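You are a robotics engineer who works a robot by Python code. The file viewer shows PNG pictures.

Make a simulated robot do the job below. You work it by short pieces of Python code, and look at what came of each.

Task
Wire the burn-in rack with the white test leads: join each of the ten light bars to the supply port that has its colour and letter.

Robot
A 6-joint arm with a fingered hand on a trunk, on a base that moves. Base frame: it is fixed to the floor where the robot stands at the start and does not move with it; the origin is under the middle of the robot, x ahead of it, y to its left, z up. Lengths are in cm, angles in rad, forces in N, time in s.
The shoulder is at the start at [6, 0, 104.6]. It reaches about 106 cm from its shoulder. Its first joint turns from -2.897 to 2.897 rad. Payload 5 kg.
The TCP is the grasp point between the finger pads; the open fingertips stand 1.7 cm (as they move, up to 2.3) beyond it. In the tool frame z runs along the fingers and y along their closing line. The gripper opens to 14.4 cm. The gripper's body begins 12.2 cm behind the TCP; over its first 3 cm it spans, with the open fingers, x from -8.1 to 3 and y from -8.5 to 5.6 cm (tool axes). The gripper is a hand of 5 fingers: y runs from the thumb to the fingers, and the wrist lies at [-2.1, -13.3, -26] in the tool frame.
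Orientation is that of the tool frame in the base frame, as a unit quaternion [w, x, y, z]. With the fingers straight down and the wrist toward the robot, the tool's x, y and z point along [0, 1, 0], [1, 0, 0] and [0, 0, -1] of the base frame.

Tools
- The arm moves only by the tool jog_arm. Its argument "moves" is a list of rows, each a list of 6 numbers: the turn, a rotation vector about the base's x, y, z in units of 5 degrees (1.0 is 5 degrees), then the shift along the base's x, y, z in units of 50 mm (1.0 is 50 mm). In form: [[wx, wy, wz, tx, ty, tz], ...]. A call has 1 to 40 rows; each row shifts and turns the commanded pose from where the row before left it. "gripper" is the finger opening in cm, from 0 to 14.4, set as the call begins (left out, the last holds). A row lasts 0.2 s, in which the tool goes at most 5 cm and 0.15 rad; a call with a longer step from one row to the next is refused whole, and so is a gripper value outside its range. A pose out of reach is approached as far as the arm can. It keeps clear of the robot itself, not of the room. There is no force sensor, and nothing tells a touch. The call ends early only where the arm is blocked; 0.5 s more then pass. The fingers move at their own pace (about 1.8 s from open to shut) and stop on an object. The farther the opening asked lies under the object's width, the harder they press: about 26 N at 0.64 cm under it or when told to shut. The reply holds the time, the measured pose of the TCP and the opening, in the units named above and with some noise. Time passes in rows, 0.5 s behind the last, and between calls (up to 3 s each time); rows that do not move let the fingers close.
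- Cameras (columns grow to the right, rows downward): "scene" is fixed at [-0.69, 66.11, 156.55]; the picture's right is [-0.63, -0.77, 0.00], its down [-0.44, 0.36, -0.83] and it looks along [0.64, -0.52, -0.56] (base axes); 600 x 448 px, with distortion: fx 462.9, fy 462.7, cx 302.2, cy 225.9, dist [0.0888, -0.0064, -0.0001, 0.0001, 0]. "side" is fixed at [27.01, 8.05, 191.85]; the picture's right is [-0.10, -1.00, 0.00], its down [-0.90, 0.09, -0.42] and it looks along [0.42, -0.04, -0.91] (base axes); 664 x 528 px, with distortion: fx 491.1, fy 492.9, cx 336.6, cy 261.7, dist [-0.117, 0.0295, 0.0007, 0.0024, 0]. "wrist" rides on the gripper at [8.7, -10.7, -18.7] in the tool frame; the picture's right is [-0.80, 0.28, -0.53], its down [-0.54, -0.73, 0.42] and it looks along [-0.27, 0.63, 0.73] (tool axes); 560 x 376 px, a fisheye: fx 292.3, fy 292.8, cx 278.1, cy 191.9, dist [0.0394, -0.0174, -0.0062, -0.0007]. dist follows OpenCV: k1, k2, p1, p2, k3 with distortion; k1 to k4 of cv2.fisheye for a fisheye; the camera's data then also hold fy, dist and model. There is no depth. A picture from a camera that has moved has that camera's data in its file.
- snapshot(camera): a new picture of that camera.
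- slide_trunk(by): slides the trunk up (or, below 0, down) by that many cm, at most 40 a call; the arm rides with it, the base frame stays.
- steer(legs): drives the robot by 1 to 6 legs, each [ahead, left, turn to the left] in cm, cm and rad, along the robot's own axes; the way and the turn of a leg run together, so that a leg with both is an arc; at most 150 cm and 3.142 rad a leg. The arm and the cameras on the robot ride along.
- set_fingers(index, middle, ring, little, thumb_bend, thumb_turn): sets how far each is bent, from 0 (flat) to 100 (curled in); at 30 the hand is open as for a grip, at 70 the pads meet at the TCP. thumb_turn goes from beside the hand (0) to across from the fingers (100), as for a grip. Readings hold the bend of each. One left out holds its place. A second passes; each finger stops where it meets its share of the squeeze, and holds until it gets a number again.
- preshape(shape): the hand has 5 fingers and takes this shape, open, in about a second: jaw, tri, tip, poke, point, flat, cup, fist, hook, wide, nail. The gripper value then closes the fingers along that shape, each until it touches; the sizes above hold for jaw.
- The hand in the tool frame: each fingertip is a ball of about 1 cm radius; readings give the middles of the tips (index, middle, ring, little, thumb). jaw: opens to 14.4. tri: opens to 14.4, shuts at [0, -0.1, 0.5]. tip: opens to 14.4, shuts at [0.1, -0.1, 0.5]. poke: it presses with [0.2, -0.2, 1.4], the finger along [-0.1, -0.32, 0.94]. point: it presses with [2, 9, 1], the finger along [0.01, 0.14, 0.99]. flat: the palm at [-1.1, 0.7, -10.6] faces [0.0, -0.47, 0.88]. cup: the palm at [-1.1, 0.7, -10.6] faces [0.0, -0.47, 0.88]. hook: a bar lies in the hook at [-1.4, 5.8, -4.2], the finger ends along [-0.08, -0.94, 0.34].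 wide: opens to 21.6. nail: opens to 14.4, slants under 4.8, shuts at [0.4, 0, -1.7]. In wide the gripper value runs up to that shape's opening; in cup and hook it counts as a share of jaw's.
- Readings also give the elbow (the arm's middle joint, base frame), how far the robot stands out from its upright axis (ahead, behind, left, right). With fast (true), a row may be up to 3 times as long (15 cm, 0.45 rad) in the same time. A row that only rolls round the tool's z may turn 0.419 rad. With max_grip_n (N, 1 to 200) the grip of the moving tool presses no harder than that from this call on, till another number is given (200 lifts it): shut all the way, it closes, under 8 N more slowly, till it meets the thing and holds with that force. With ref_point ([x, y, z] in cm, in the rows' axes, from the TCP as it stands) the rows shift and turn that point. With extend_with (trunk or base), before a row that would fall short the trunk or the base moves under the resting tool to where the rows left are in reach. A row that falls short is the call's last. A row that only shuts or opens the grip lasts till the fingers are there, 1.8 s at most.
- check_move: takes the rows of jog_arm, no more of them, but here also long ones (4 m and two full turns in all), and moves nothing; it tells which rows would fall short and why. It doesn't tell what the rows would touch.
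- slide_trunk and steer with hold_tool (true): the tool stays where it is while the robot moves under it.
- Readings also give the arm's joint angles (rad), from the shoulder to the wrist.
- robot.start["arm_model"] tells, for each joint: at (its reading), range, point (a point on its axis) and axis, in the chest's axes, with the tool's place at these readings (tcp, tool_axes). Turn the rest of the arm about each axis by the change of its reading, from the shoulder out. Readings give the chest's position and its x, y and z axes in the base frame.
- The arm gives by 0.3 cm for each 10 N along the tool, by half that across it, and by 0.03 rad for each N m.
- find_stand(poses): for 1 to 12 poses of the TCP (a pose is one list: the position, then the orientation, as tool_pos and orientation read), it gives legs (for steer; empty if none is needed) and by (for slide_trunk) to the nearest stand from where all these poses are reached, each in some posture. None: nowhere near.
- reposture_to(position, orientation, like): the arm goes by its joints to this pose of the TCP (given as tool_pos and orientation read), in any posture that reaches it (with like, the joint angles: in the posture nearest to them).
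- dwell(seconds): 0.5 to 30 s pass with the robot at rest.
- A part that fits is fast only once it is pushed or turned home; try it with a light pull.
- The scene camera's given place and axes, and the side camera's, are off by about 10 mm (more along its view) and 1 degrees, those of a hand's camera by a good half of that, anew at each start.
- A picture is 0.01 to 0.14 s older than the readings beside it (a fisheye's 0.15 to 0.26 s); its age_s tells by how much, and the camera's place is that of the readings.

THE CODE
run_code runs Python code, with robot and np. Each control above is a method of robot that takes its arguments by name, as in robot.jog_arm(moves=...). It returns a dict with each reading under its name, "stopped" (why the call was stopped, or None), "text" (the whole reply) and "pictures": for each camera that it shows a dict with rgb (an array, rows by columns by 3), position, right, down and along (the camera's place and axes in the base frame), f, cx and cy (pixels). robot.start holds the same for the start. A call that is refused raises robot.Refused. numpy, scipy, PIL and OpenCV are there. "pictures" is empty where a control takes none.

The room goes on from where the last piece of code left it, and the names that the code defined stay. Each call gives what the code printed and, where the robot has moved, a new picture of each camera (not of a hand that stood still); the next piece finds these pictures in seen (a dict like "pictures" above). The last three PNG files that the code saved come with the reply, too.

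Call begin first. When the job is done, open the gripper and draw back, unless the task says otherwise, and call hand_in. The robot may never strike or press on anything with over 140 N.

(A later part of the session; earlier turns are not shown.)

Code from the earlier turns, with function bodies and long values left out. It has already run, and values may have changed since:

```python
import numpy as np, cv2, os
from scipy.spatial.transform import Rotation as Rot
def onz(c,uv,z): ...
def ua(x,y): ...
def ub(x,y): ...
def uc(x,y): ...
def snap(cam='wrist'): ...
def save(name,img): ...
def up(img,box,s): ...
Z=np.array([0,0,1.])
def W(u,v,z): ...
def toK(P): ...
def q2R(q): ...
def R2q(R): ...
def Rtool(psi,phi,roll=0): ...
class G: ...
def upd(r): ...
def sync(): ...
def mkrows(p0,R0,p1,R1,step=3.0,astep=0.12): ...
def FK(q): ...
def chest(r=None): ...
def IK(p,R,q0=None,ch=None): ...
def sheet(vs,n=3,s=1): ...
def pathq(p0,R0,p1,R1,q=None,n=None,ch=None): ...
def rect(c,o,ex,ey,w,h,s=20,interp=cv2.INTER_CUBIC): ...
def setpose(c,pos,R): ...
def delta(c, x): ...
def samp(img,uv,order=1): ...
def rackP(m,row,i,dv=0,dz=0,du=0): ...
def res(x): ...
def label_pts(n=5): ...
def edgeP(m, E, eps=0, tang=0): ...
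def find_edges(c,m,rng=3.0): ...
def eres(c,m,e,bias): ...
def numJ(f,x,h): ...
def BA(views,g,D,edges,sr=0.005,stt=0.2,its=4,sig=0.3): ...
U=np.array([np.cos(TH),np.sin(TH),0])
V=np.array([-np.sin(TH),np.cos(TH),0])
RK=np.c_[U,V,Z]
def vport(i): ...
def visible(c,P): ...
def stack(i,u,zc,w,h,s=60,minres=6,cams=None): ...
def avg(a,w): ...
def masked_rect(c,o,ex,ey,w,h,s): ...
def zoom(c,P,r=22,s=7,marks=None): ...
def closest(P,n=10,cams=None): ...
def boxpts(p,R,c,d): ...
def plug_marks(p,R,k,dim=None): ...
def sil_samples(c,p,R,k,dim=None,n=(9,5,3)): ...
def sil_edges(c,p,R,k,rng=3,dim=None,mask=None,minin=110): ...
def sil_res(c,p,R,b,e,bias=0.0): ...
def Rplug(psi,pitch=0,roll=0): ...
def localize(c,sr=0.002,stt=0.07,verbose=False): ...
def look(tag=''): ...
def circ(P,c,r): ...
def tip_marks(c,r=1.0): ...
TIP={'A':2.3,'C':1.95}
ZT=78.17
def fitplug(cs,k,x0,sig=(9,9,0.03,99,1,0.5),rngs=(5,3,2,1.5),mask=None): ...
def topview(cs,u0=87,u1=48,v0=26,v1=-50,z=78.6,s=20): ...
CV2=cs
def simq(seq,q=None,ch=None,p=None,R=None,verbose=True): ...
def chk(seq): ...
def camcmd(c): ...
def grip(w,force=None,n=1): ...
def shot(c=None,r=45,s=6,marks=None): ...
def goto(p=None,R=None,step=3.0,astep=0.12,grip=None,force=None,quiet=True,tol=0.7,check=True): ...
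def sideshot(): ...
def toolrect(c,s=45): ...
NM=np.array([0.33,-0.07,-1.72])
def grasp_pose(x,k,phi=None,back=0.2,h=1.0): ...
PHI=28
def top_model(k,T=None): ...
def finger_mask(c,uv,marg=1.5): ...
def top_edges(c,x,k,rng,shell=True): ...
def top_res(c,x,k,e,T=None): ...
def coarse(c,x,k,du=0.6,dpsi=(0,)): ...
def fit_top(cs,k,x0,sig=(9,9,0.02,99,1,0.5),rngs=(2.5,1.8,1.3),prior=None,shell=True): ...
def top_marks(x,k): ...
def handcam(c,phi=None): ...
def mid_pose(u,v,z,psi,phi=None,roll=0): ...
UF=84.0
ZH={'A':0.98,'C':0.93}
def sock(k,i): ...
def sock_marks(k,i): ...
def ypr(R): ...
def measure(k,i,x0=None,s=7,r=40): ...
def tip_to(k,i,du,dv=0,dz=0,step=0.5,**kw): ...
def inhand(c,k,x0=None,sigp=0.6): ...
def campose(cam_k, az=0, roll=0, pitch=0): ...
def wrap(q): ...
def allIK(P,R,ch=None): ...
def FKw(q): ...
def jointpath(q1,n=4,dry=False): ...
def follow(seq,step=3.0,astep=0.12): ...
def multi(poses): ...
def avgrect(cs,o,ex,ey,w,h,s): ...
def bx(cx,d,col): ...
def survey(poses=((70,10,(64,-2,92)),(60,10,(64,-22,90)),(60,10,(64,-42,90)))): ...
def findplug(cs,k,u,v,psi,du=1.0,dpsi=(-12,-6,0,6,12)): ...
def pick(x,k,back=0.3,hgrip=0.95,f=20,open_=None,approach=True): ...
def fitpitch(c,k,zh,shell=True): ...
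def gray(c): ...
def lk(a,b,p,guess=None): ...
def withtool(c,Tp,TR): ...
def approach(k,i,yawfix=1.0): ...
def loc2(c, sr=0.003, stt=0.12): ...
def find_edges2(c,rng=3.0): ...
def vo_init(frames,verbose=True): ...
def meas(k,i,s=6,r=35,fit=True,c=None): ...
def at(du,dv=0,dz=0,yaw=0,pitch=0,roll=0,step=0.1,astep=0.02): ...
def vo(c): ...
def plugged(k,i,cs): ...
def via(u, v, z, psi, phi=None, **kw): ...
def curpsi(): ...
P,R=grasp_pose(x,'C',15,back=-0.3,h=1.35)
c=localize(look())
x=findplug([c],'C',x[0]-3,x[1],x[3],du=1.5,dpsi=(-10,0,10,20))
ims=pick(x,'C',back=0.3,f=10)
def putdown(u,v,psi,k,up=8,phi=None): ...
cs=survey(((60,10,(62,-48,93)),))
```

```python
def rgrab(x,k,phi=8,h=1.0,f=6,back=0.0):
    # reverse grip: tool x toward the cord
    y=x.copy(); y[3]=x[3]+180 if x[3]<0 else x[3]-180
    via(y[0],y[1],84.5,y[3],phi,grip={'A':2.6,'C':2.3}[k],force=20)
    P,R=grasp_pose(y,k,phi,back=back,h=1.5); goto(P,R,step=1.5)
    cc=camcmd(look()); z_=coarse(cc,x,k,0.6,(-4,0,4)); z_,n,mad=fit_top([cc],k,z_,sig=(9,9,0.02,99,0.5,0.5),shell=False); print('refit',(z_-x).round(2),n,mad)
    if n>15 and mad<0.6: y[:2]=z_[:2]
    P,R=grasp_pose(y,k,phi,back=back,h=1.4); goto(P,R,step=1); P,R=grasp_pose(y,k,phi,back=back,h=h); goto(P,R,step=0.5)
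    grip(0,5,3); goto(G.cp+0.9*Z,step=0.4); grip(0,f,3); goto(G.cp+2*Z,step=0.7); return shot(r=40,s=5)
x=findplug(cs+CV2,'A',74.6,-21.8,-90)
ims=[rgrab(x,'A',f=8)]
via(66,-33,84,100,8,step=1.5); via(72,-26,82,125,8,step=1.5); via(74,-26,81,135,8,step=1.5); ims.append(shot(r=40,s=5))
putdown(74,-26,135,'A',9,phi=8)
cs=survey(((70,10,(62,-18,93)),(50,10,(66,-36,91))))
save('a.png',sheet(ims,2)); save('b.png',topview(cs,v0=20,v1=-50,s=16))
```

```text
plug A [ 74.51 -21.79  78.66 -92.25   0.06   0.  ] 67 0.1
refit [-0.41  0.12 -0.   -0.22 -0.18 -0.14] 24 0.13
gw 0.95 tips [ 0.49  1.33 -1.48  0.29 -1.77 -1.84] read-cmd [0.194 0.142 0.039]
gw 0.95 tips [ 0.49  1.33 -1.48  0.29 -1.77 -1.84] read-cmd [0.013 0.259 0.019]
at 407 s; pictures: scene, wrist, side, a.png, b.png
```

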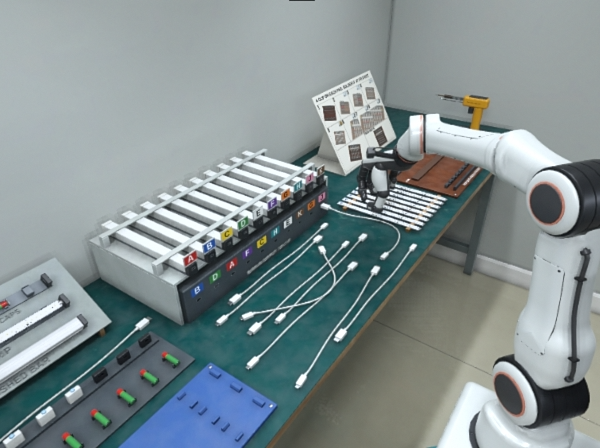

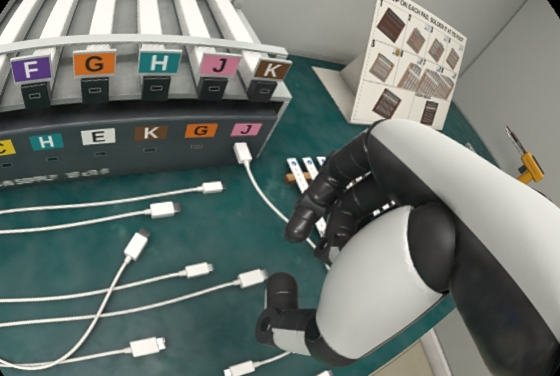

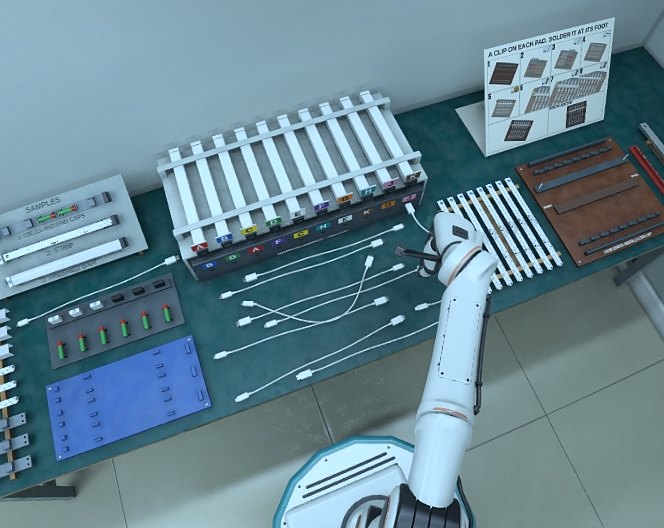

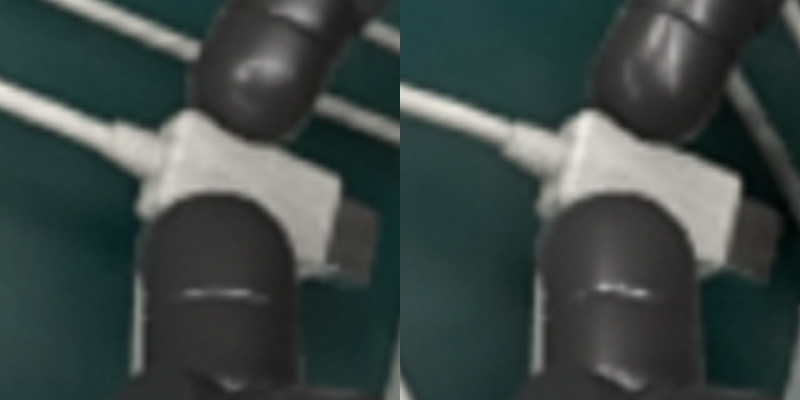

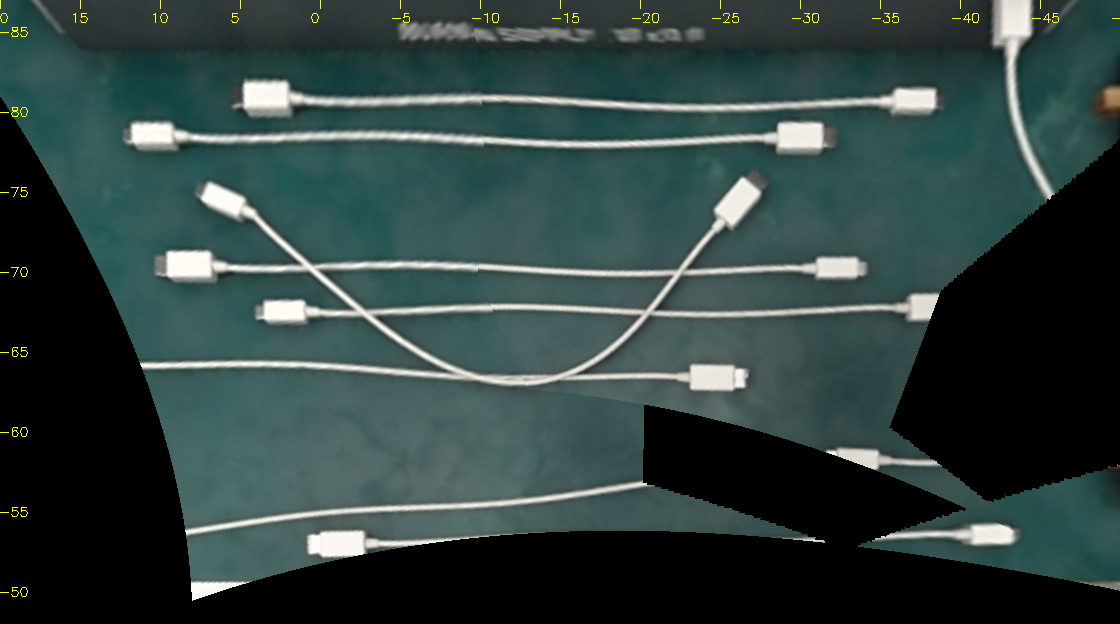

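```python
ZH['A']=1.08; FULL={'A':0.93,'C':0.66}
def meas(k,i,s=5,r=32,fit=False,c=None,verbose=True):
    c=vo(c or look()); x,n,mad,pt,Rt=inhand(c,k,G.xi)
    if n>=10: G.xi=x
    pw=c['Tp']+c['TR']@pt; Rw=c['TR']@Rt; tip=toK(pw+Rw[:,0]*TIP[k]); xw=np.r_[toK(pw),ypr(Rw)]; give=c['dev'][:3]
    if verbose: print(' cmd',(toK(c['cp']-G.p0)).round(2),'give',give.round(2),c['n'],'| hand',x[[0,1,3]].round(2),n,'| tip',(tip-sock(k,i)).round(2))
    G.m=dict(c=c,x=x,pt=pt,Rt=Rt,tip=tip,xw=xw,n=n,give=give,depth=tip[0]-UF,off=tip-sock(k,i))
    return zoom(c,W(*sock(k,i))-1.1*U,r,s,(top_marks(xw,k) if fit else [])+sock_marks(k,i))
def approach(k,i,yawfix=0.5,far=6):
    x,n,mad,pt,Rt=inhand(look(),k,G.xi); tipt=pt+Rt[:,0]*TIP[k]; R=Rtool(0,PHI)
    goto(W(*sock(k,i))-far*U-R@tipt,R,step=1.5,astep=0.08); goto(G.cp+(far-3.5)*U,step=1)
    x,n,mad,pt,Rt=inhand(look(),k,G.xi); G.xi=x; print('inhand',x.round(2),n,mad,'gw',G.last['grip_width'])
    R=Rtool(-yawfix*x[3],PHI); tipt=pt+Rt[:,0]*TIP[k]; G.p0=W(*sock(k,i))-R@tipt; G.R0=R; G.piv=W(*sock(k,i)); fr=[]
    goto(G.p0-2.9*U,R,step=0.5)
    for du in np.arange(2.6,0.49,-0.3):
        goto(G.p0-du*U,R,step=0.3); fr.append(look())
    vo_init(fr,verbose=False); print('vo',len(G.vo['p']),'off',toK(G.vo['off']).round(2),np.degrees(toK(Rot.from_matrix(G.vo['dR']).as_rotvec())).round(2))
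    im=meas(k,i,fit=True,c=fr[-1]); G.p0=G.cp-RK@(G.m['off']-G.m['give']*0.5)
    return im
def engage(k,i,tries=((0,0),(-0.05,-0.1),(0.05,0.1),(-0.1,-0.2),(0.1,0.2),(0.09,-0.05),(-0.09,0.05))):
    ims=[]
    for dv,dz in tries:
        print('try',dv,dz); at(-0.2,dv,dz); meas(k,i)
        e=G.m['off'][1:]-np.array([dv,dz]); G.p0=G.p0-RK@np.r_[0,0.7*e]
        for du in (0.05,0.2,0.33):
            at(du,dv,dz-(0.04 if du>0.3 else 0)); im=meas(k,i)
            if G.m['give'][0]<-0.15: break
        ims.append(im)
        if G.m['depth']>0.17: G.p0=G.p0+dv*V+dz*Z; G.du=du; return True,ims
    at(-0.4); return False,ims
def seat(k,i,f=22,g=0.22,nmax=16,gmax=0.3):
    grip(0,f,2); ims=[]; stuck=0; last=G.m['depth']; dv=0
    pat=[(0,0,0),(0,-0.1,0),(0,0.08,0),(0.08,0,0),(-0.08,0,0),(0,-0.1,3),(0,0.1,-3)]
    for it in range(nmax):
        act=toK(G.cp-G.p0)+G.m['give'] if it==0 or pat[stuck0%7][2]==0 else act
        stuck0=stuck; w=pat[stuck%7]; gg=min(gmax,g+0.02*stuck); dv=np.clip(0.5*act[1],-0.15,0.15)
        at(act[0]+gg,dv+w[0],np.clip(0.5*act[2],-0.15,0.1)-0.75*gg+w[1],pitch=w[2]); im=meas(k,i); d=G.m['depth']
        stuck=stuck+1 if d<last+0.04 else 0; last=max(last,d)
        if it%2==0: ims.append(im)
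        if G.m['n']<10 or abs(G.m['x'][3])>9: print('grip changed'); return False,ims+[im]
        if d>FULL[k]-0.04 and stuck>=1 and G.m['give'][0]<-0.13: return True,ims+[im]
    return False,ims+[im]
def pulltest(k,i):
    d0=G.m['depth']; act=toK(G.cp-G.p0)+G.m['give']
    at(act[0]-0.05,act[1],act[2]-0.05); at(act[0]-0.22,act[1],act[2]-0.03); im=meas(k,i); d1=G.m['depth']; print('pull: depth',round(d0,2),'->',round(d1,2),'give',G.m['give'][0].round(2))
    at(act[0]+0.15,act[1],act[2]-0.15); meas(k,i); at(act[0]-0.08,act[1],act[2]-0.05)
    return d1>FULL[k]-0.08,im
def release(k,i):
    grip({'A':2.6,'C':2.3}[k],20,3); goto(G.cp+1.8*Z-1.0*U,step=0.6); goto(G.cp+3*Z-6*U,step=1.5)
    c=localize(look()); y=plugged(k,i,[c]); G.done.add((k,i)); return zoom(c,W(*y[:3]),32,5,top_marks(y,k))
def pad(ims): 
    h=max(a.shape[0] for a in ims); return [cv2.copyMakeBorder(a,0,h-a.shape[0],0,h-a.shape[1],0) for a in ims]
x=findplug(cs,'A',74.3,-26,-42)
via(x[0],x[1],86,x[3])
ims=pick(x,'A',back=0.4,f=15)
via(75,-22,84,-20,step=1.5)
ims.append(approach('A',5))
save('a.png',sheet(pad(ims),4))
```

```text
plug A [ 74.23 -26.1   78.67 -41.02   0.02   0.11] 34 0.13
refit [-0.06 -0.21 -0.01  1.58 -0.03  0.63] 34 0.47
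closed gw 1.22 read-cmd [0.05 0.01 0.03]
lifted gw 1.03 inhand [-0.15  0.17  1.08  1.89 -0.01  0.32] 27 0.17
inhand [-0.14  0.22  1.08  2.56  0.01  0.36] 23 0.42 gw 0.96
vo 154 off [-0.03  0.17  0.06] [-0.3  -0.18 -0.09]
 cmd [-0.5 -0.   0. ] give [0.04 0.04 0.  ] 154 | hand [-0.12  0.3   0.95] 23 | tip [-0.47  0.23  0.07]
at 428 s; pictures: scene, wrist, side, a.png
```

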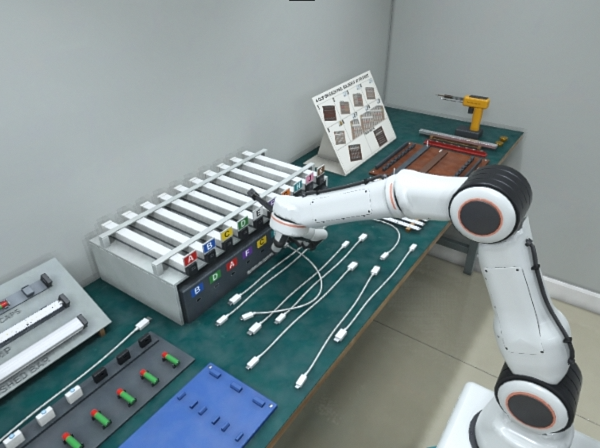

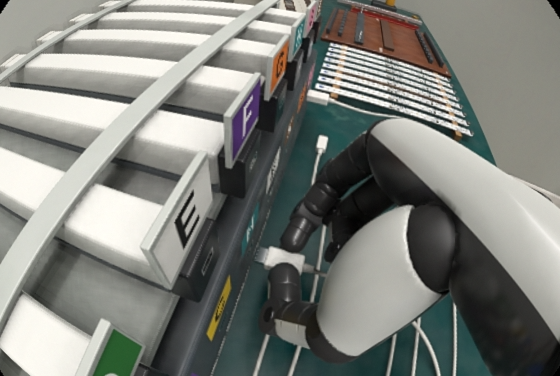

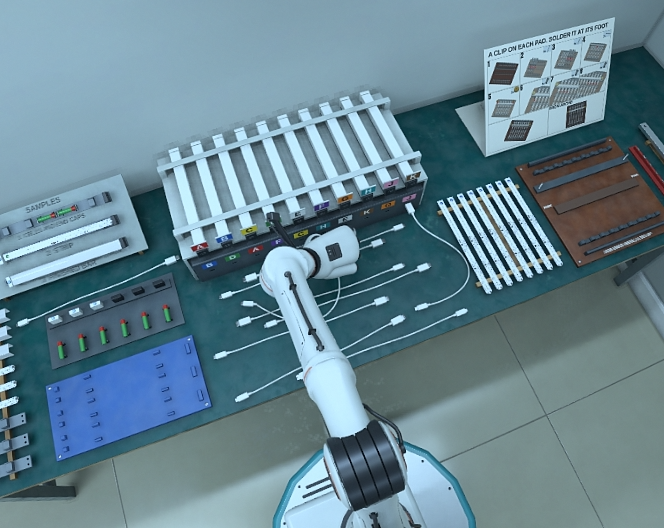

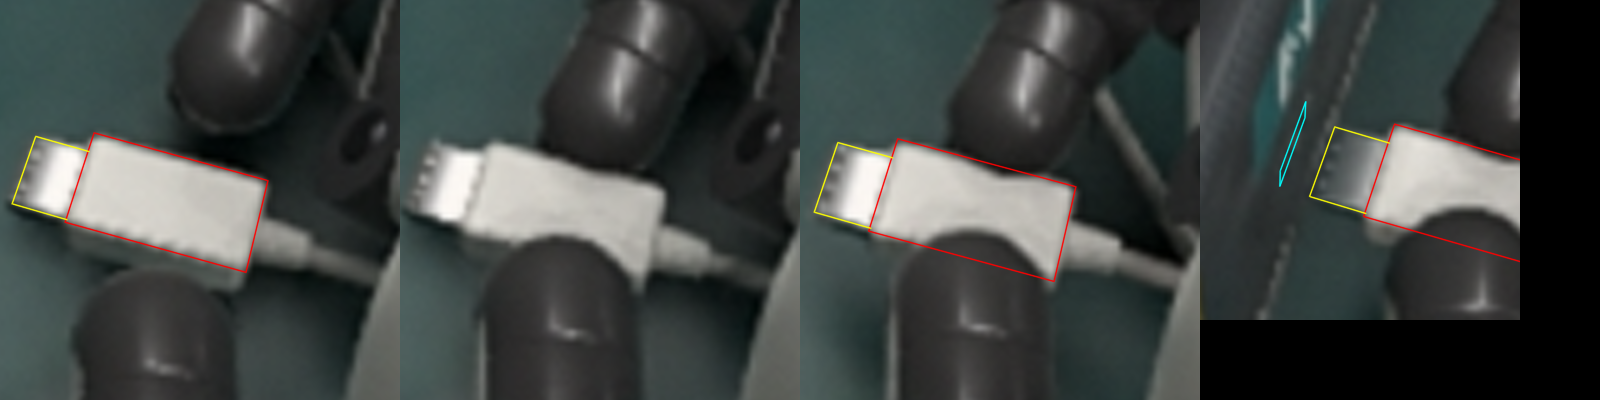

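```python
def finish(k,i):
    ok,ims=engage(k,i)
    if ok:
        ok,b=seat(k,i); ims+=b
    if ok:
        ok,im=pulltest(k,i); ims.append(im)
    if ok: ims.append(release(k,i))
    print('RESULT',k,i,ok); return ok,ims
ok,ims=finish('A',5); save('a.png',sheet(pad(ims[-10:]),5))
```

```text
try 0 0
 cmd [-0.2  0.   0. ] give [-0.02  0.08 -0.06] 154 | hand [-0.12  0.3   0.99] 24 | tip [-0.24  0.06 -0.06]
 cmd [ 0.05 -0.    0.  ] give [-0.14  0.11 -0.05] 148 | hand [-0.12  0.3   0.82] 22 | tip [-0.11  0.04 -0.  ]
 cmd [ 0.2 -0.   0. ] give [-0.08 -0.   -0.05] 145 | hand [-0.11  0.44 -4.43] 24 | tip [ 0.11 -0.14 -0.01]
 cmd [ 0.33  0.   -0.04] give [-0.01  0.01  0.  ] 135 | hand [-0.24  0.57 -6.54] 23 | tip [ 0.16 -0.08  0.01]
try -0.05 -0.1
 cmd [-0.2  -0.05 -0.1 ] give [0.11 0.02 0.  ] 150 | hand [-0.21  0.55 -7.92] 23 | tip [-0.23 -0.2  -0.05]
 cmd [ 0.05 -0.05 -0.1 ] give [-0.07 -0.06 -0.1 ] 153 | hand [-0.21  0.55 -7.94] 23 | tip [-0.15 -0.17 -0.19]
 cmd [ 0.2  -0.05 -0.1 ] give [-0.07 -0.02 -0.05] 146 | hand [-0.21  0.54 -7.82] 23 | tip [-0.01 -0.13 -0.14]
 cmd [ 0.33 -0.05 -0.14] give [-0.07  0.   -0.02] 141 | hand [-0.2   0.54 -9.52] 18 | tip [ 0.12 -0.19 -0.15]
try 0.05 0.1
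 cmd [-0.2   0.05  0.1 ] give [ 0.15  0.06 -0.05] 150 | hand [-0.15  0.49 -9.75] 20 | tip [-0.15 -0.09  0.06]
 cmd [0.05 0.05 0.1 ] give [-0.04 -0.05 -0.09] 148 | hand [-0.15  0.49 -9.68] 18 | tip [-0.09 -0.09  0.05]
 cmd [0.2  0.05 0.1 ] give [ 0.01 -0.   -0.02] 138 | hand [ -0.15   0.49 -10.12] 19 | tip [ 0.12 -0.06  0.12]
 cmd [0.33 0.05 0.06] give [-0.06  0.02  0.03] 137 | hand [-0.18  0.48 -9.56] 19 | tip [ 0.16 -0.03  0.13]
try -0.1 -0.2
 cmd [-0.2 -0.1 -0.2] give [ 0.12  0.05 -0.04] 151 | hand [-0.14  0.52 -8.21] 18 | tip [-0.15 -0.06 -0.2 ]
 cmd [ 0.05 -0.1  -0.2 ] give [-0.09  0.   -0.06] 153 | hand [-0.13  0.52 -8.14] 17 | tip [-0.1  -0.13 -0.22]
 cmd [ 0.2 -0.1 -0.2] give [-0.13  0.07 -0.06] 141 | hand [-0.14  0.52 -7.69] 18 | tip [-0.   -0.04 -0.23]
 cmd [ 0.33 -0.1  -0.24] give [-0.13 -0.01 -0.03] 147 | hand [-0.18  0.58 -7.66] 20 | tip [ 0.09 -0.07 -0.23]
try 0.1 0.2
 cmd [-0.2  0.1  0.2] give [ 0.07 -0.03 -0.15] 152 | hand [ -0.19   0.56 -10.91] 19 | tip [-0.27 -0.03  0.08]
 cmd [0.05 0.1  0.2 ] give [-0.15 -0.01 -0.16] 131 | hand [ -0.22   0.57 -10.96] 19 | tip [-0.27  0.08  0.16]
try 0.09 -0.05
 cmd [-0.2   0.09 -0.05] give [ 0.05 -0.02  0.07] 150 | hand [ -0.21   0.56 -11.03] 20 | tip [-0.31  0.06  0.13]
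 cmd [ 0.05  0.09 -0.05] give [-0.14  0.01  0.  ] 149 | hand [ -0.21   0.56 -11.05] 20 | tip [-0.25  0.11 -0.06]
 cmd [ 0.2   0.09 -0.05] give [-0.15  0.06 -0.07] 148 | hand [ -0.22   0.57 -11.06] 20 | tip [-0.11  0.16 -0.13]
 cmd [ 0.33  0.09 -0.09] give [-0.17  0.07 -0.02] 141 | hand [ -0.22   0.56 -11.18] 19 | tip [-0.01  0.16 -0.12]
try -0.09 0.05
 cmd [-0.2  -0.09  0.05] give [ 0.09  0.18 -0.15] 153 | hand [ -0.21   0.58 -11.07] 21 | tip [-0.27  0.11 -0.11]
 cmd [ 0.05 -0.09  0.05] give [-0.11  0.14 -0.17] 131 | hand [ -0.21   0.58 -11.14] 20 | tip [-0.22 -0.07 -0.02]
 cmd [ 0.2  -0.09  0.05] give [-0.16  0.1  -0.08] 148 | hand [ -0.21   0.58 -11.16] 20 | tip [-0.12 -0.11  0.07]
RESULT A 5 False
at 453 s; pictures: scene, wrist, side, a.png
```

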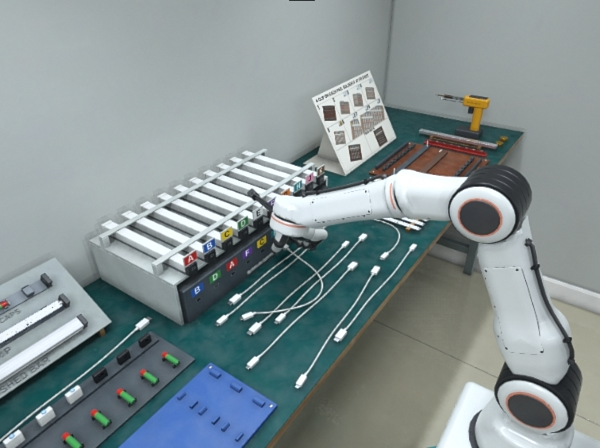

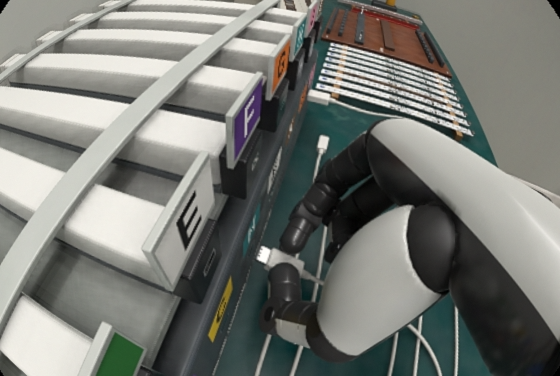

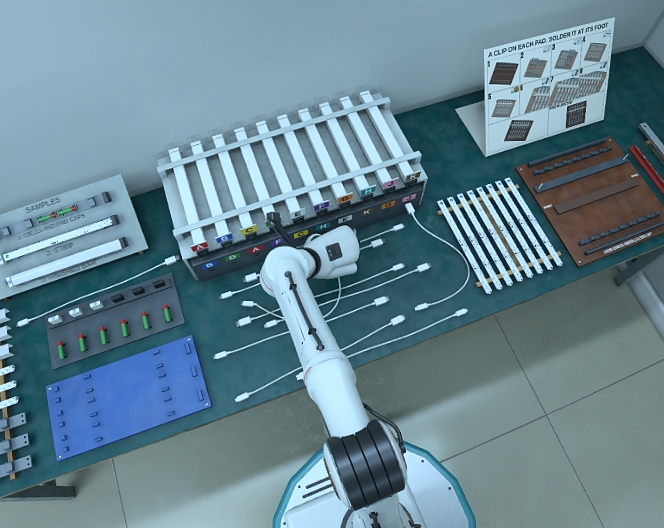

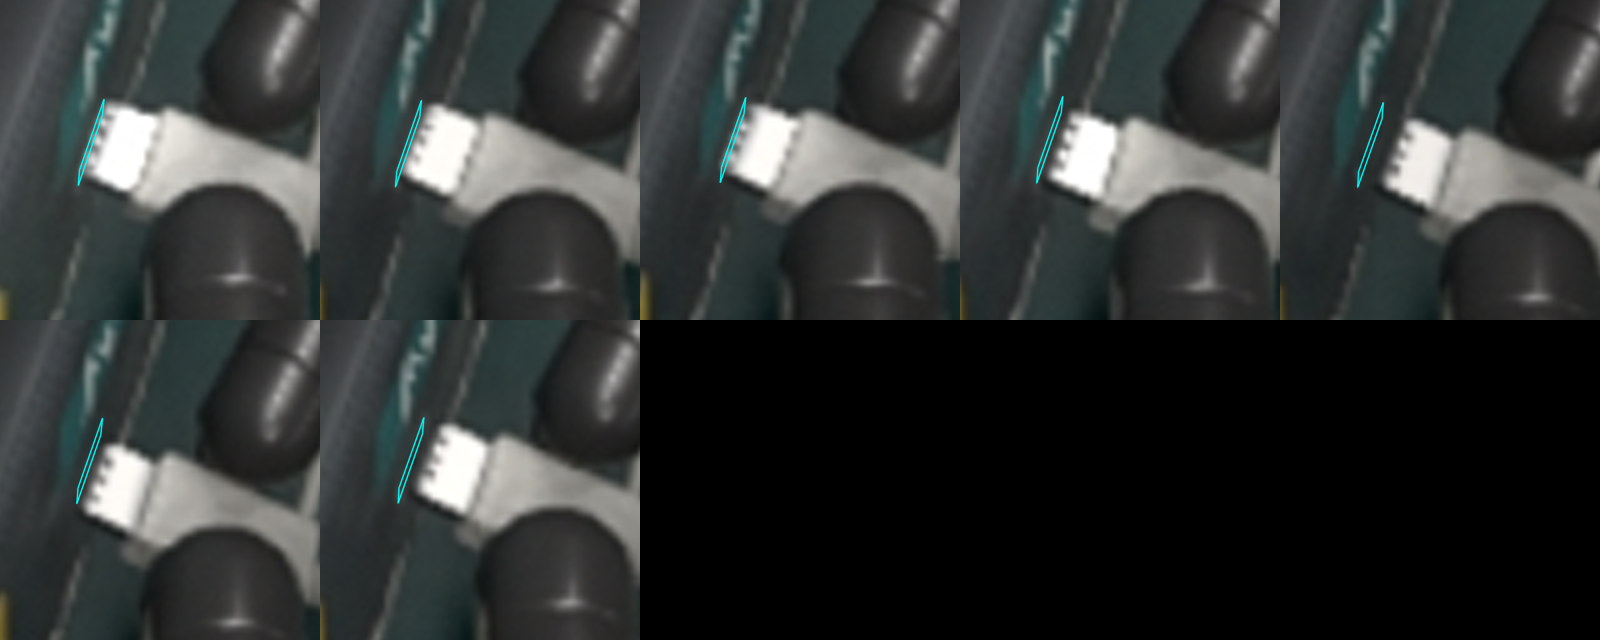

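```python
vs=G.views[-27:]
ims=[]
for c in vs[:6]:
    print(c['id'],toK(c['cp']-G.p0).round(2),c['gw'],c['tips'][[0,4]].ravel())
    cc=vo(c); l=loc2(c); print('   vo-loc',toK(cc['Tp']-l['Tp']).round(2),l['n'])
    ims.append(np.clip(zoom(cc,W(*sock('A',5))-1.2*U,30,9,sock_marks('A',5))*1.15,0,255).astype(np.uint8))
save('a.png',sheet(ims,3))
for c in G.views[-36:-27]:
    l=localize(c); print(c['id'],toK(c['cp']-G.p0).round(2),'loc-cmd',toK(l['Tp']-c['cp']).round(2),np.degrees(toK(Rot.from_matrix(l['TR']@c['cR'].T).as_rotvec())).round(2),l['n'],'read',toK(c['tp']-c['cp']).round(2))
```

```text
185 [-0.78  0.11 -0.04] 0.89 [ 0.41  1.35 -1.53  0.44 -1.82 -1.81]
   vo-loc [-0.01 -0.02  0.05] 110
186 [-0.48  0.11 -0.04] 0.89 [ 0.41  1.35 -1.53  0.44 -1.82 -1.81]
   vo-loc [-0.02 -0.01  0.07] 100
187 [-0.2 -0.1 -0.1] 0.89 [ 0.41  1.35 -1.53  0.44 -1.82 -1.81]
   vo-loc [-0.02 -0.01  0.09] 86
188 [ 0.05 -0.15 -0.06] 0.89 [ 0.41  1.35 -1.53  0.44 -1.82 -1.81]
   vo-loc [-0.01 -0.01  0.08] 78
189 [ 0.2  -0.15 -0.06] 0.89 [ 0.38  1.26 -1.6   0.44 -1.82 -1.81]
   vo-loc [-0.01 -0.03  0.06] 69
190 [ 0.33 -0.15 -0.1 ] 0.77 [ 0.51  1.28 -1.56  0.3  -1.8  -1.7 ]
   vo-loc [-0.02 -0.01  0.11] 63
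176 [-7.61 -8.57 -2.24] loc-cmd [0.01 0.16 0.08] [-0.58  0.04 -0.04] 64 read [-0.12  0.09  0.09]
177 [-6.36 -4.38  0.24] loc-cmd [0.07 0.14 0.11] [-0.54 -0.06 -0.42] 91 read [0.12 0.17 0.  ]
178 [-3.5   0.08 -0.03] loc-cmd [-0.07  0.17  0.08] [-0.31 -0.19 -0.39] 125 read [ 0.12  0.09 -0.09]
179 [-2.58  0.11 -0.04] loc-cmd [-0.11  0.16  0.04] [-0.38 -0.13 -0.12] 108 read [ 0.15  0.21 -0.07]
180 [-2.28  0.11 -0.04] loc-cmd [-0.15  0.15  0.04] [-0.39 -0.18 -0.13] 98 read [0.11 0.19 0.03]
181 [-1.98  0.11 -0.04] loc-cmd [0.03 0.15 0.08] [-0.35 -0.21 -0.13] 78 read [-0.02  0.06  0.05]
182 [-1.68  0.11 -0.04] loc-cmd [-0.03  0.17  0.05] [-0.34 -0.15 -0.12] 79 read [0.14 0.11 0.1 ]
183 [-1.38  0.11 -0.04] loc-cmd [0.13 0.21 0.28] [-0.4  -0.16 -0.03] 6 read [0.14 0.24 0.11]
184 [-1.08  0.11 -0.04] loc-cmd [0.06 0.18 0.13] [-0.32 -0.17 -0.08] 33 read [0.06 0.11 0.15]
at 453 s; pictures: a.png
```

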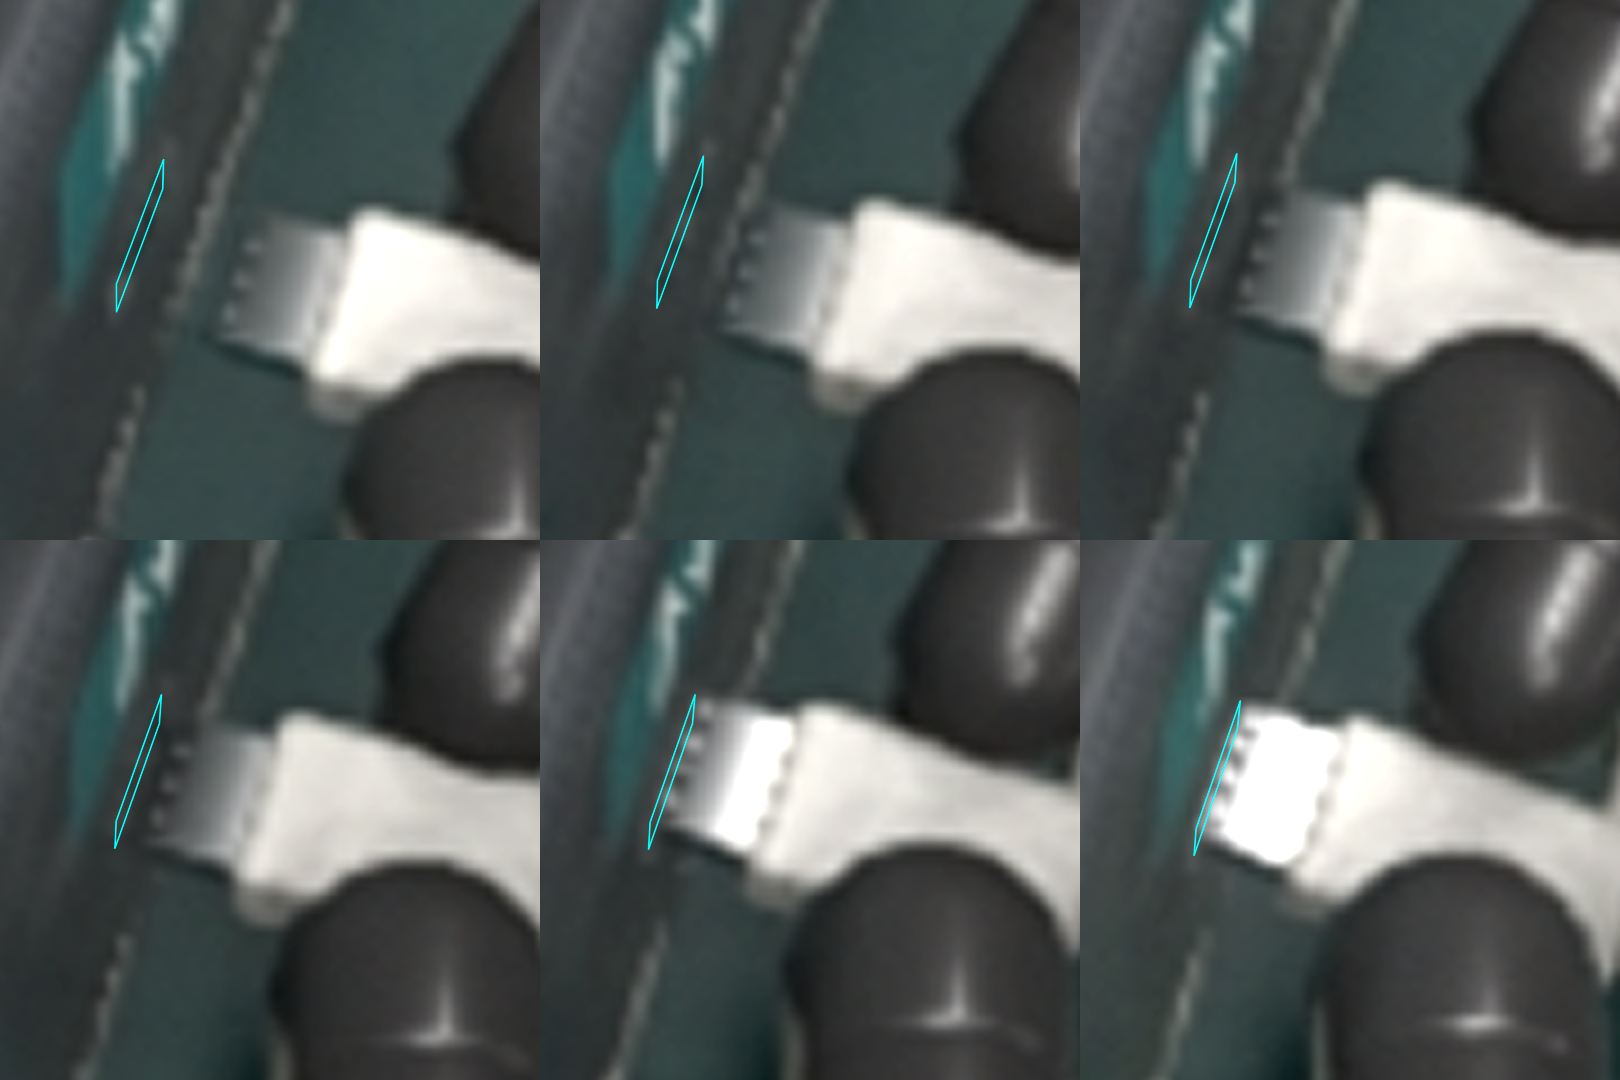

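```python
def hz(c,r=30,s=7): 
    hc=handcam(c); im=np.clip(zoom(hc,hc['TR']@NM+0.4*U,r,s)*1.25,0,255).astype(np.uint8)
    for a in range(0,2*r*s,35): im[a,::5]=(255,255,0); im[::5,a]=(255,255,0)
    cv2.putText(im,'%d gw%.2f'%(c['id'],c['gw']),(5,20),0,0.6,(0,255,255),2); return im
ids=[56,59,72,100,101,110,122,175,176,178,188,190]
for j in ids: c=G.views[j]; print(j,c['gw'],c['tips'][[0,4]].ravel())
save('a.png',sheet([hz(G.views[j]) for j in ids],4))
```

```text
56 1.06 [ 0.35  1.43 -1.6   0.31 -1.75 -1.78]
59 1.0 [ 0.48  1.52 -1.51  0.3  -1.76 -1.77]
72 0.87 [ 0.51  1.25 -1.56  0.29 -1.81 -1.68]
100 1.27 [ 0.46  1.52 -1.61  0.33 -1.97 -1.93]
101 0.99 [ 0.48  1.36 -1.63  0.26 -1.77 -1.77]
110 0.88 [ 0.42  1.43 -1.45  0.34 -1.84 -1.83]
122 0.99 [ 0.44  1.39 -1.59  0.36 -1.82 -1.81]
175 1.22 [ 0.39  1.46 -1.64  0.39 -1.88 -1.85]
176 1.03 [ 0.51  1.4  -1.57  0.22 -1.89 -1.86]
178 0.96 [ 0.38  1.4  -1.5   0.33 -1.82 -1.78]
188 0.89 [ 0.41  1.35 -1.53  0.44 -1.82 -1.81]
190 0.77 [ 0.51  1.28 -1.56  0.3  -1.8  -1.7 ]
at 453 s; pictures: a.png
```

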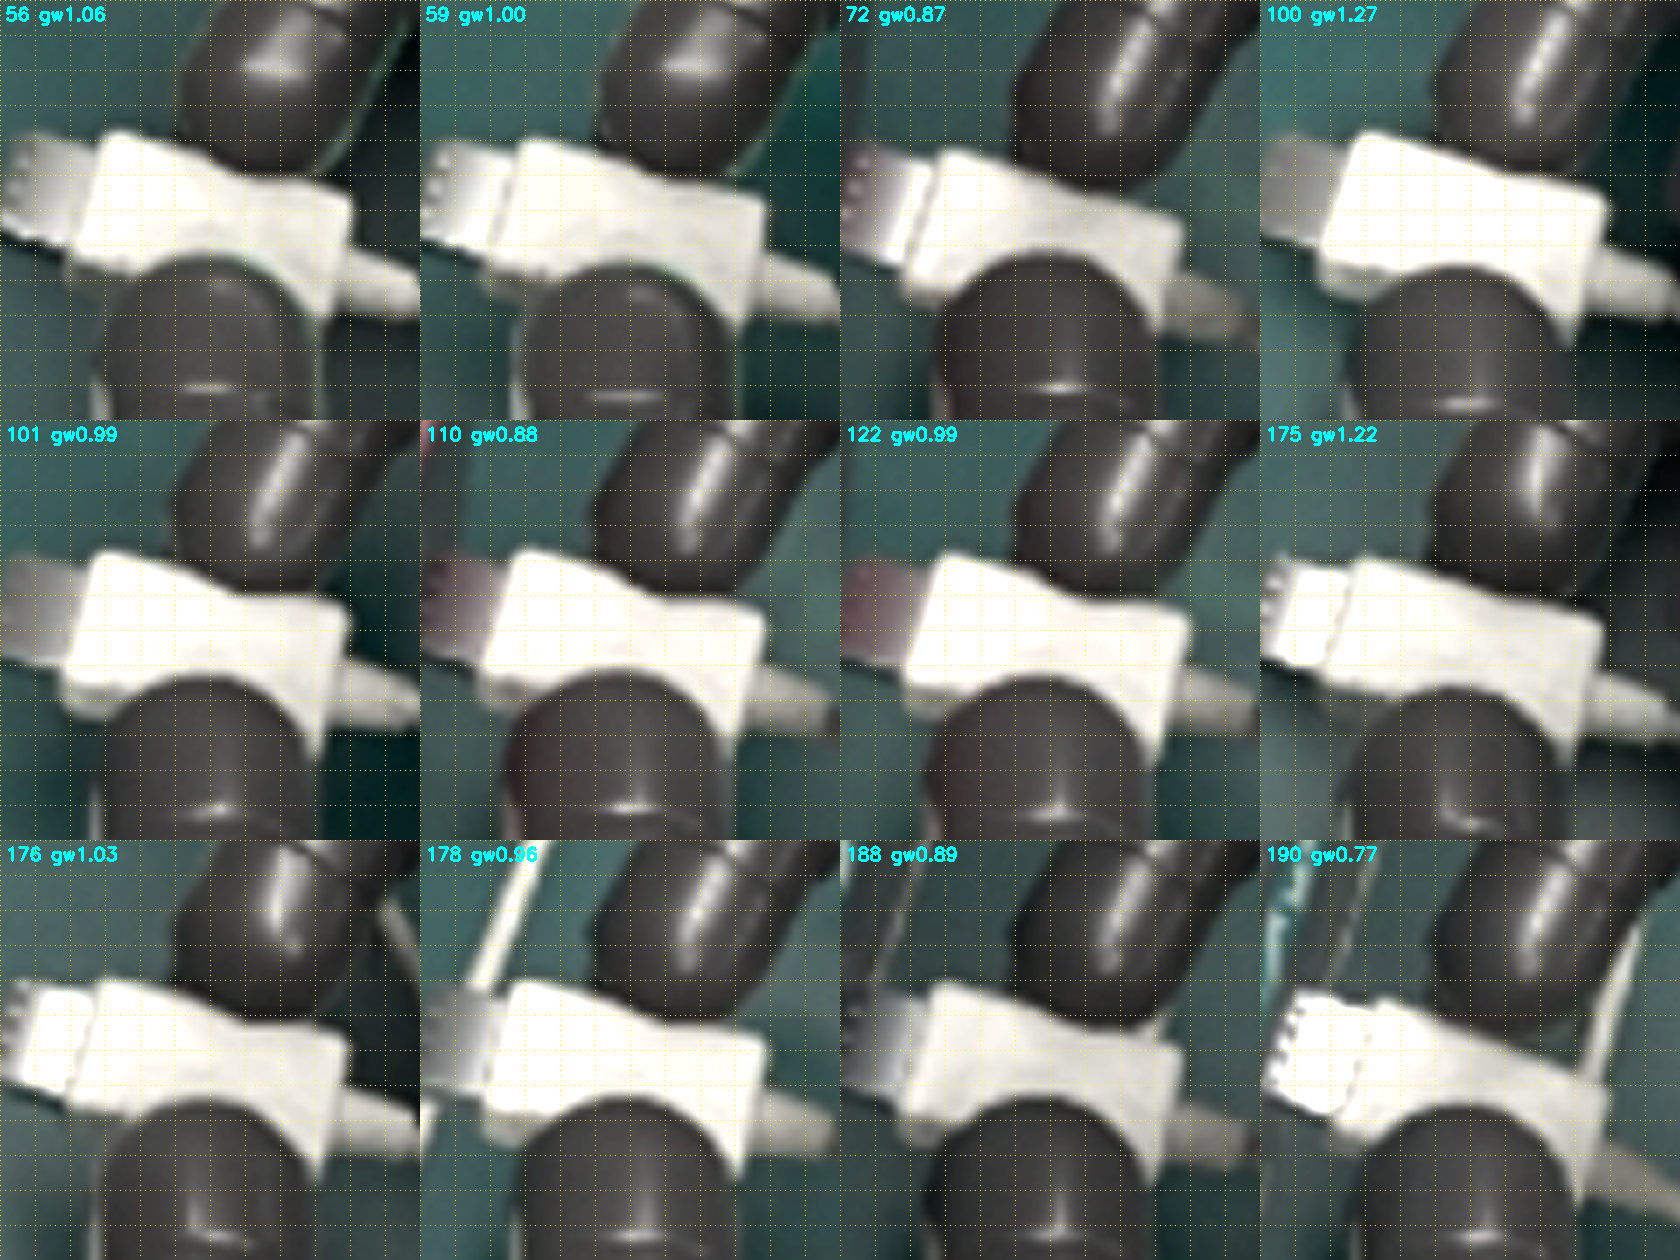

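```python
goto(G.cp-6*U,step=1); via(74,-23,82,-15,step=1.5); putdown(74,-24,-20,'A',9)
via(66,-10,88,40,15); via(59.7,4,84,88,15,grip=1.6)
res=[]
for phi,roll in ((0,0),(14,0),(28,0),(35,0),(42,0),(28,-3),(28,3)):
    goto(*mid_pose(59.7,4,ZT+2.5,88,phi,roll)); out=[]
    for h in (0.9,0.55):
        goto(*mid_pose(59.7,4,ZT+h,88,phi,roll),step=0.5,tol=1.5); c=localize(look()); tp=c['tips']
        out.append((round(toK(c['Tp']+c['TR']@NM)[2]-ZT,2),[round(toK(c['Tp']+c['TR']@tp[j])[2]-ZT,2) for j in (0,4)],c['n']))
    print(phi,roll,str(out).replace('np.float64',''))
    goto(G.cp+2*Z)
goto(G.cp+6*Z)
```

```text
0 0 [((1.03), [(0.96), (1.11)], 154), ((0.94), [(0.87), (1.01)], 157)]
14 0 [((1.01), [(0.81), (1.08)], 176), ((0.97), [(0.86), (1.03)], 174)]
28 0 [((1.17), [(1.15), (1.22)], 141), ((0.94), [(0.86), (0.98)], 140)]
35 0 [((1.06), [(1.04), (1.19)], 134), ((0.96), [(0.95), (1.09)], 136)]
42 0 [((1.52), [(1.55), (1.57)], 131), ((1.31), [(1.34), (1.35)], 136)]
28 -3 [((1.21), [(1.29), (1.16)], 150), ((1.01), [(1.08), (1.17)], 146)]
28 3 [((1.12), [(0.99), (1.18)], 132), ((0.92), [(0.86), (0.98)], 129)]
at 489 s; pictures: scene, wrist, side
```

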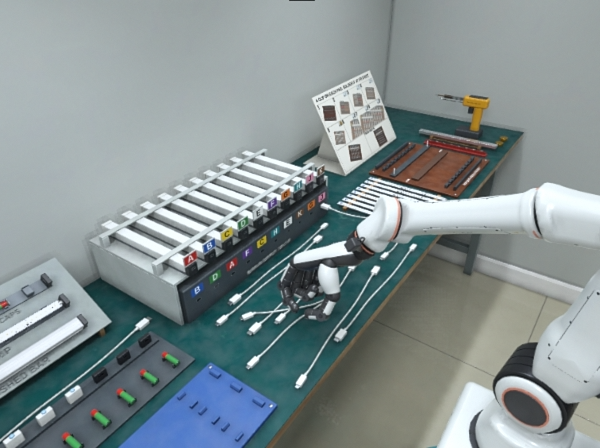

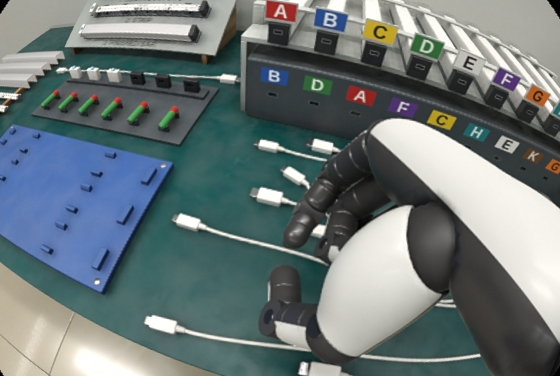

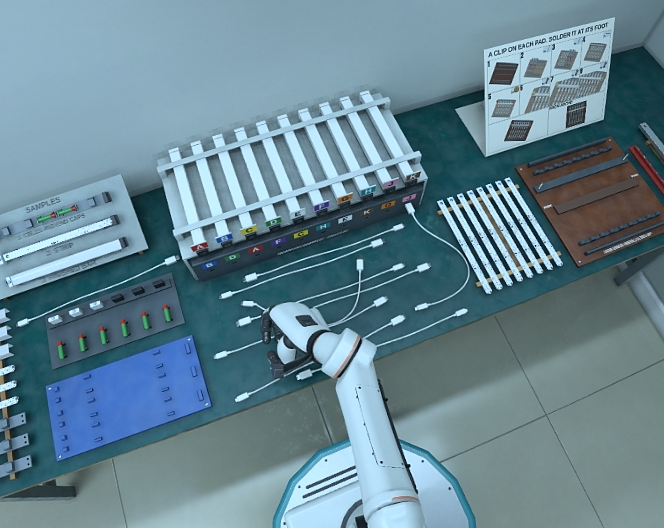

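```python
def pick(x,k,back=0.4,hgrip=0.6,f=10,open_=None,phi=None,fclose=6):
    wd={'A':1.6,'C':1.25}[k]; op=open_ or wd+0.9; ims=[]; phi=PHI if phi is None else phi
    via(x[0],x[1],ZT+6,x[3],phi,grip=op,force=20)
    P,R=grasp_pose(x,k,phi,back=back,h=1.5); goto(P,R,step=1.5)
    c=look(); cc=camcmd(c); y=coarse(cc,x,k,0.6,(-4,0,4)); y,n,mad=fit_top([cc],k,y,sig=(9,9,0.02,99,0.5,0.5),shell=False)
    print('refit',(y-x).round(2),n,mad); ims.append(zoom(cc,cc['Tp']+cc['TR']@NM,32,5,top_marks(y,k)))
    if n>15 and mad<0.6: x=np.r_[y[:3],0.5*(x[3]+y[3]),0,0]
    P,R=grasp_pose(x,k,phi,back=back,h=1.4); goto(P,R,step=1)
    P,R=grasp_pose(x,k,phi,back=back,h=hgrip); goto(P,R,step=0.4,tol=1.2)
    grip(0,fclose,3); G.cg=look(); xi=inhand(G.cg,k)[0]; print('closed gw',G.last['grip_width'],'read-cmd',toK(G.p-G.cp).round(2),'inhand',xi.round(2)); ims.append(zoom(camcmd(G.cg),cc['Tp']+cc['TR']@NM,32,5))
    goto(G.cp+1.2*Z,step=0.4); 
    if f!=fclose: grip(0,f,2)
    goto(G.cp+1.5*Z,step=0.6)
    c=look(); xi,n,mad,pt,Rt=inhand(c,k,xi); hc=handcam(c); print('lifted gw',c['gw'],'inhand',xi.round(2),n,mad); ims.append(zoom(hc,hc['TR']@NM,32,5,top_marks(xi,k)))
    G.xi=xi
    return ims
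via(66,-15,90,50,15); cs=survey(((40,15,(68,-30,89)),))
x=findplug(cs,'A',74.3,-24,-20,du=1.5)
ims=pick(x,'A',f=10)
cl_=[G.cg,G.views[-1]]
upd(robot.dwell(seconds=8)); cl_.append(look()); print(inhand(cl_[-1],'A',G.xi)[0].round(2))
grip(0,20,2); upd(robot.dwell(seconds=8)); cl_.append(look()); print(inhand(cl_[-1],'A',G.xi)[0].round(2))
c=localize(G.cg); print('true h',toK(c['Tp']+c['TR']@NM)[2]-ZT,c['n'])
save('a.png',sheet([hz(c) for c in cl_],4))
```

```text
plug A [ 74.21 -23.55  78.67 -21.34  -0.2    0.01] 33 0.09
refit [-0.06 -0.37 -0.    0.38 -0.03  0.34] 28 0.31
closed gw 1.41 read-cmd [-0.01  0.14  0.3 ] inhand [ 0.26  0.09  1.08  0.38 -0.01  0.53]
lifted gw 1.08 inhand [0.3  0.14 1.08 3.15 0.01 0.21] 17 0.16
[0.31 0.14 1.08 3.39 0.02 0.24]
[0.29 0.15 1.08 0.18 0.01 0.47]
true h 0.9988763677729651 88
at 521 s; pictures: scene, wrist, side, a.png
```

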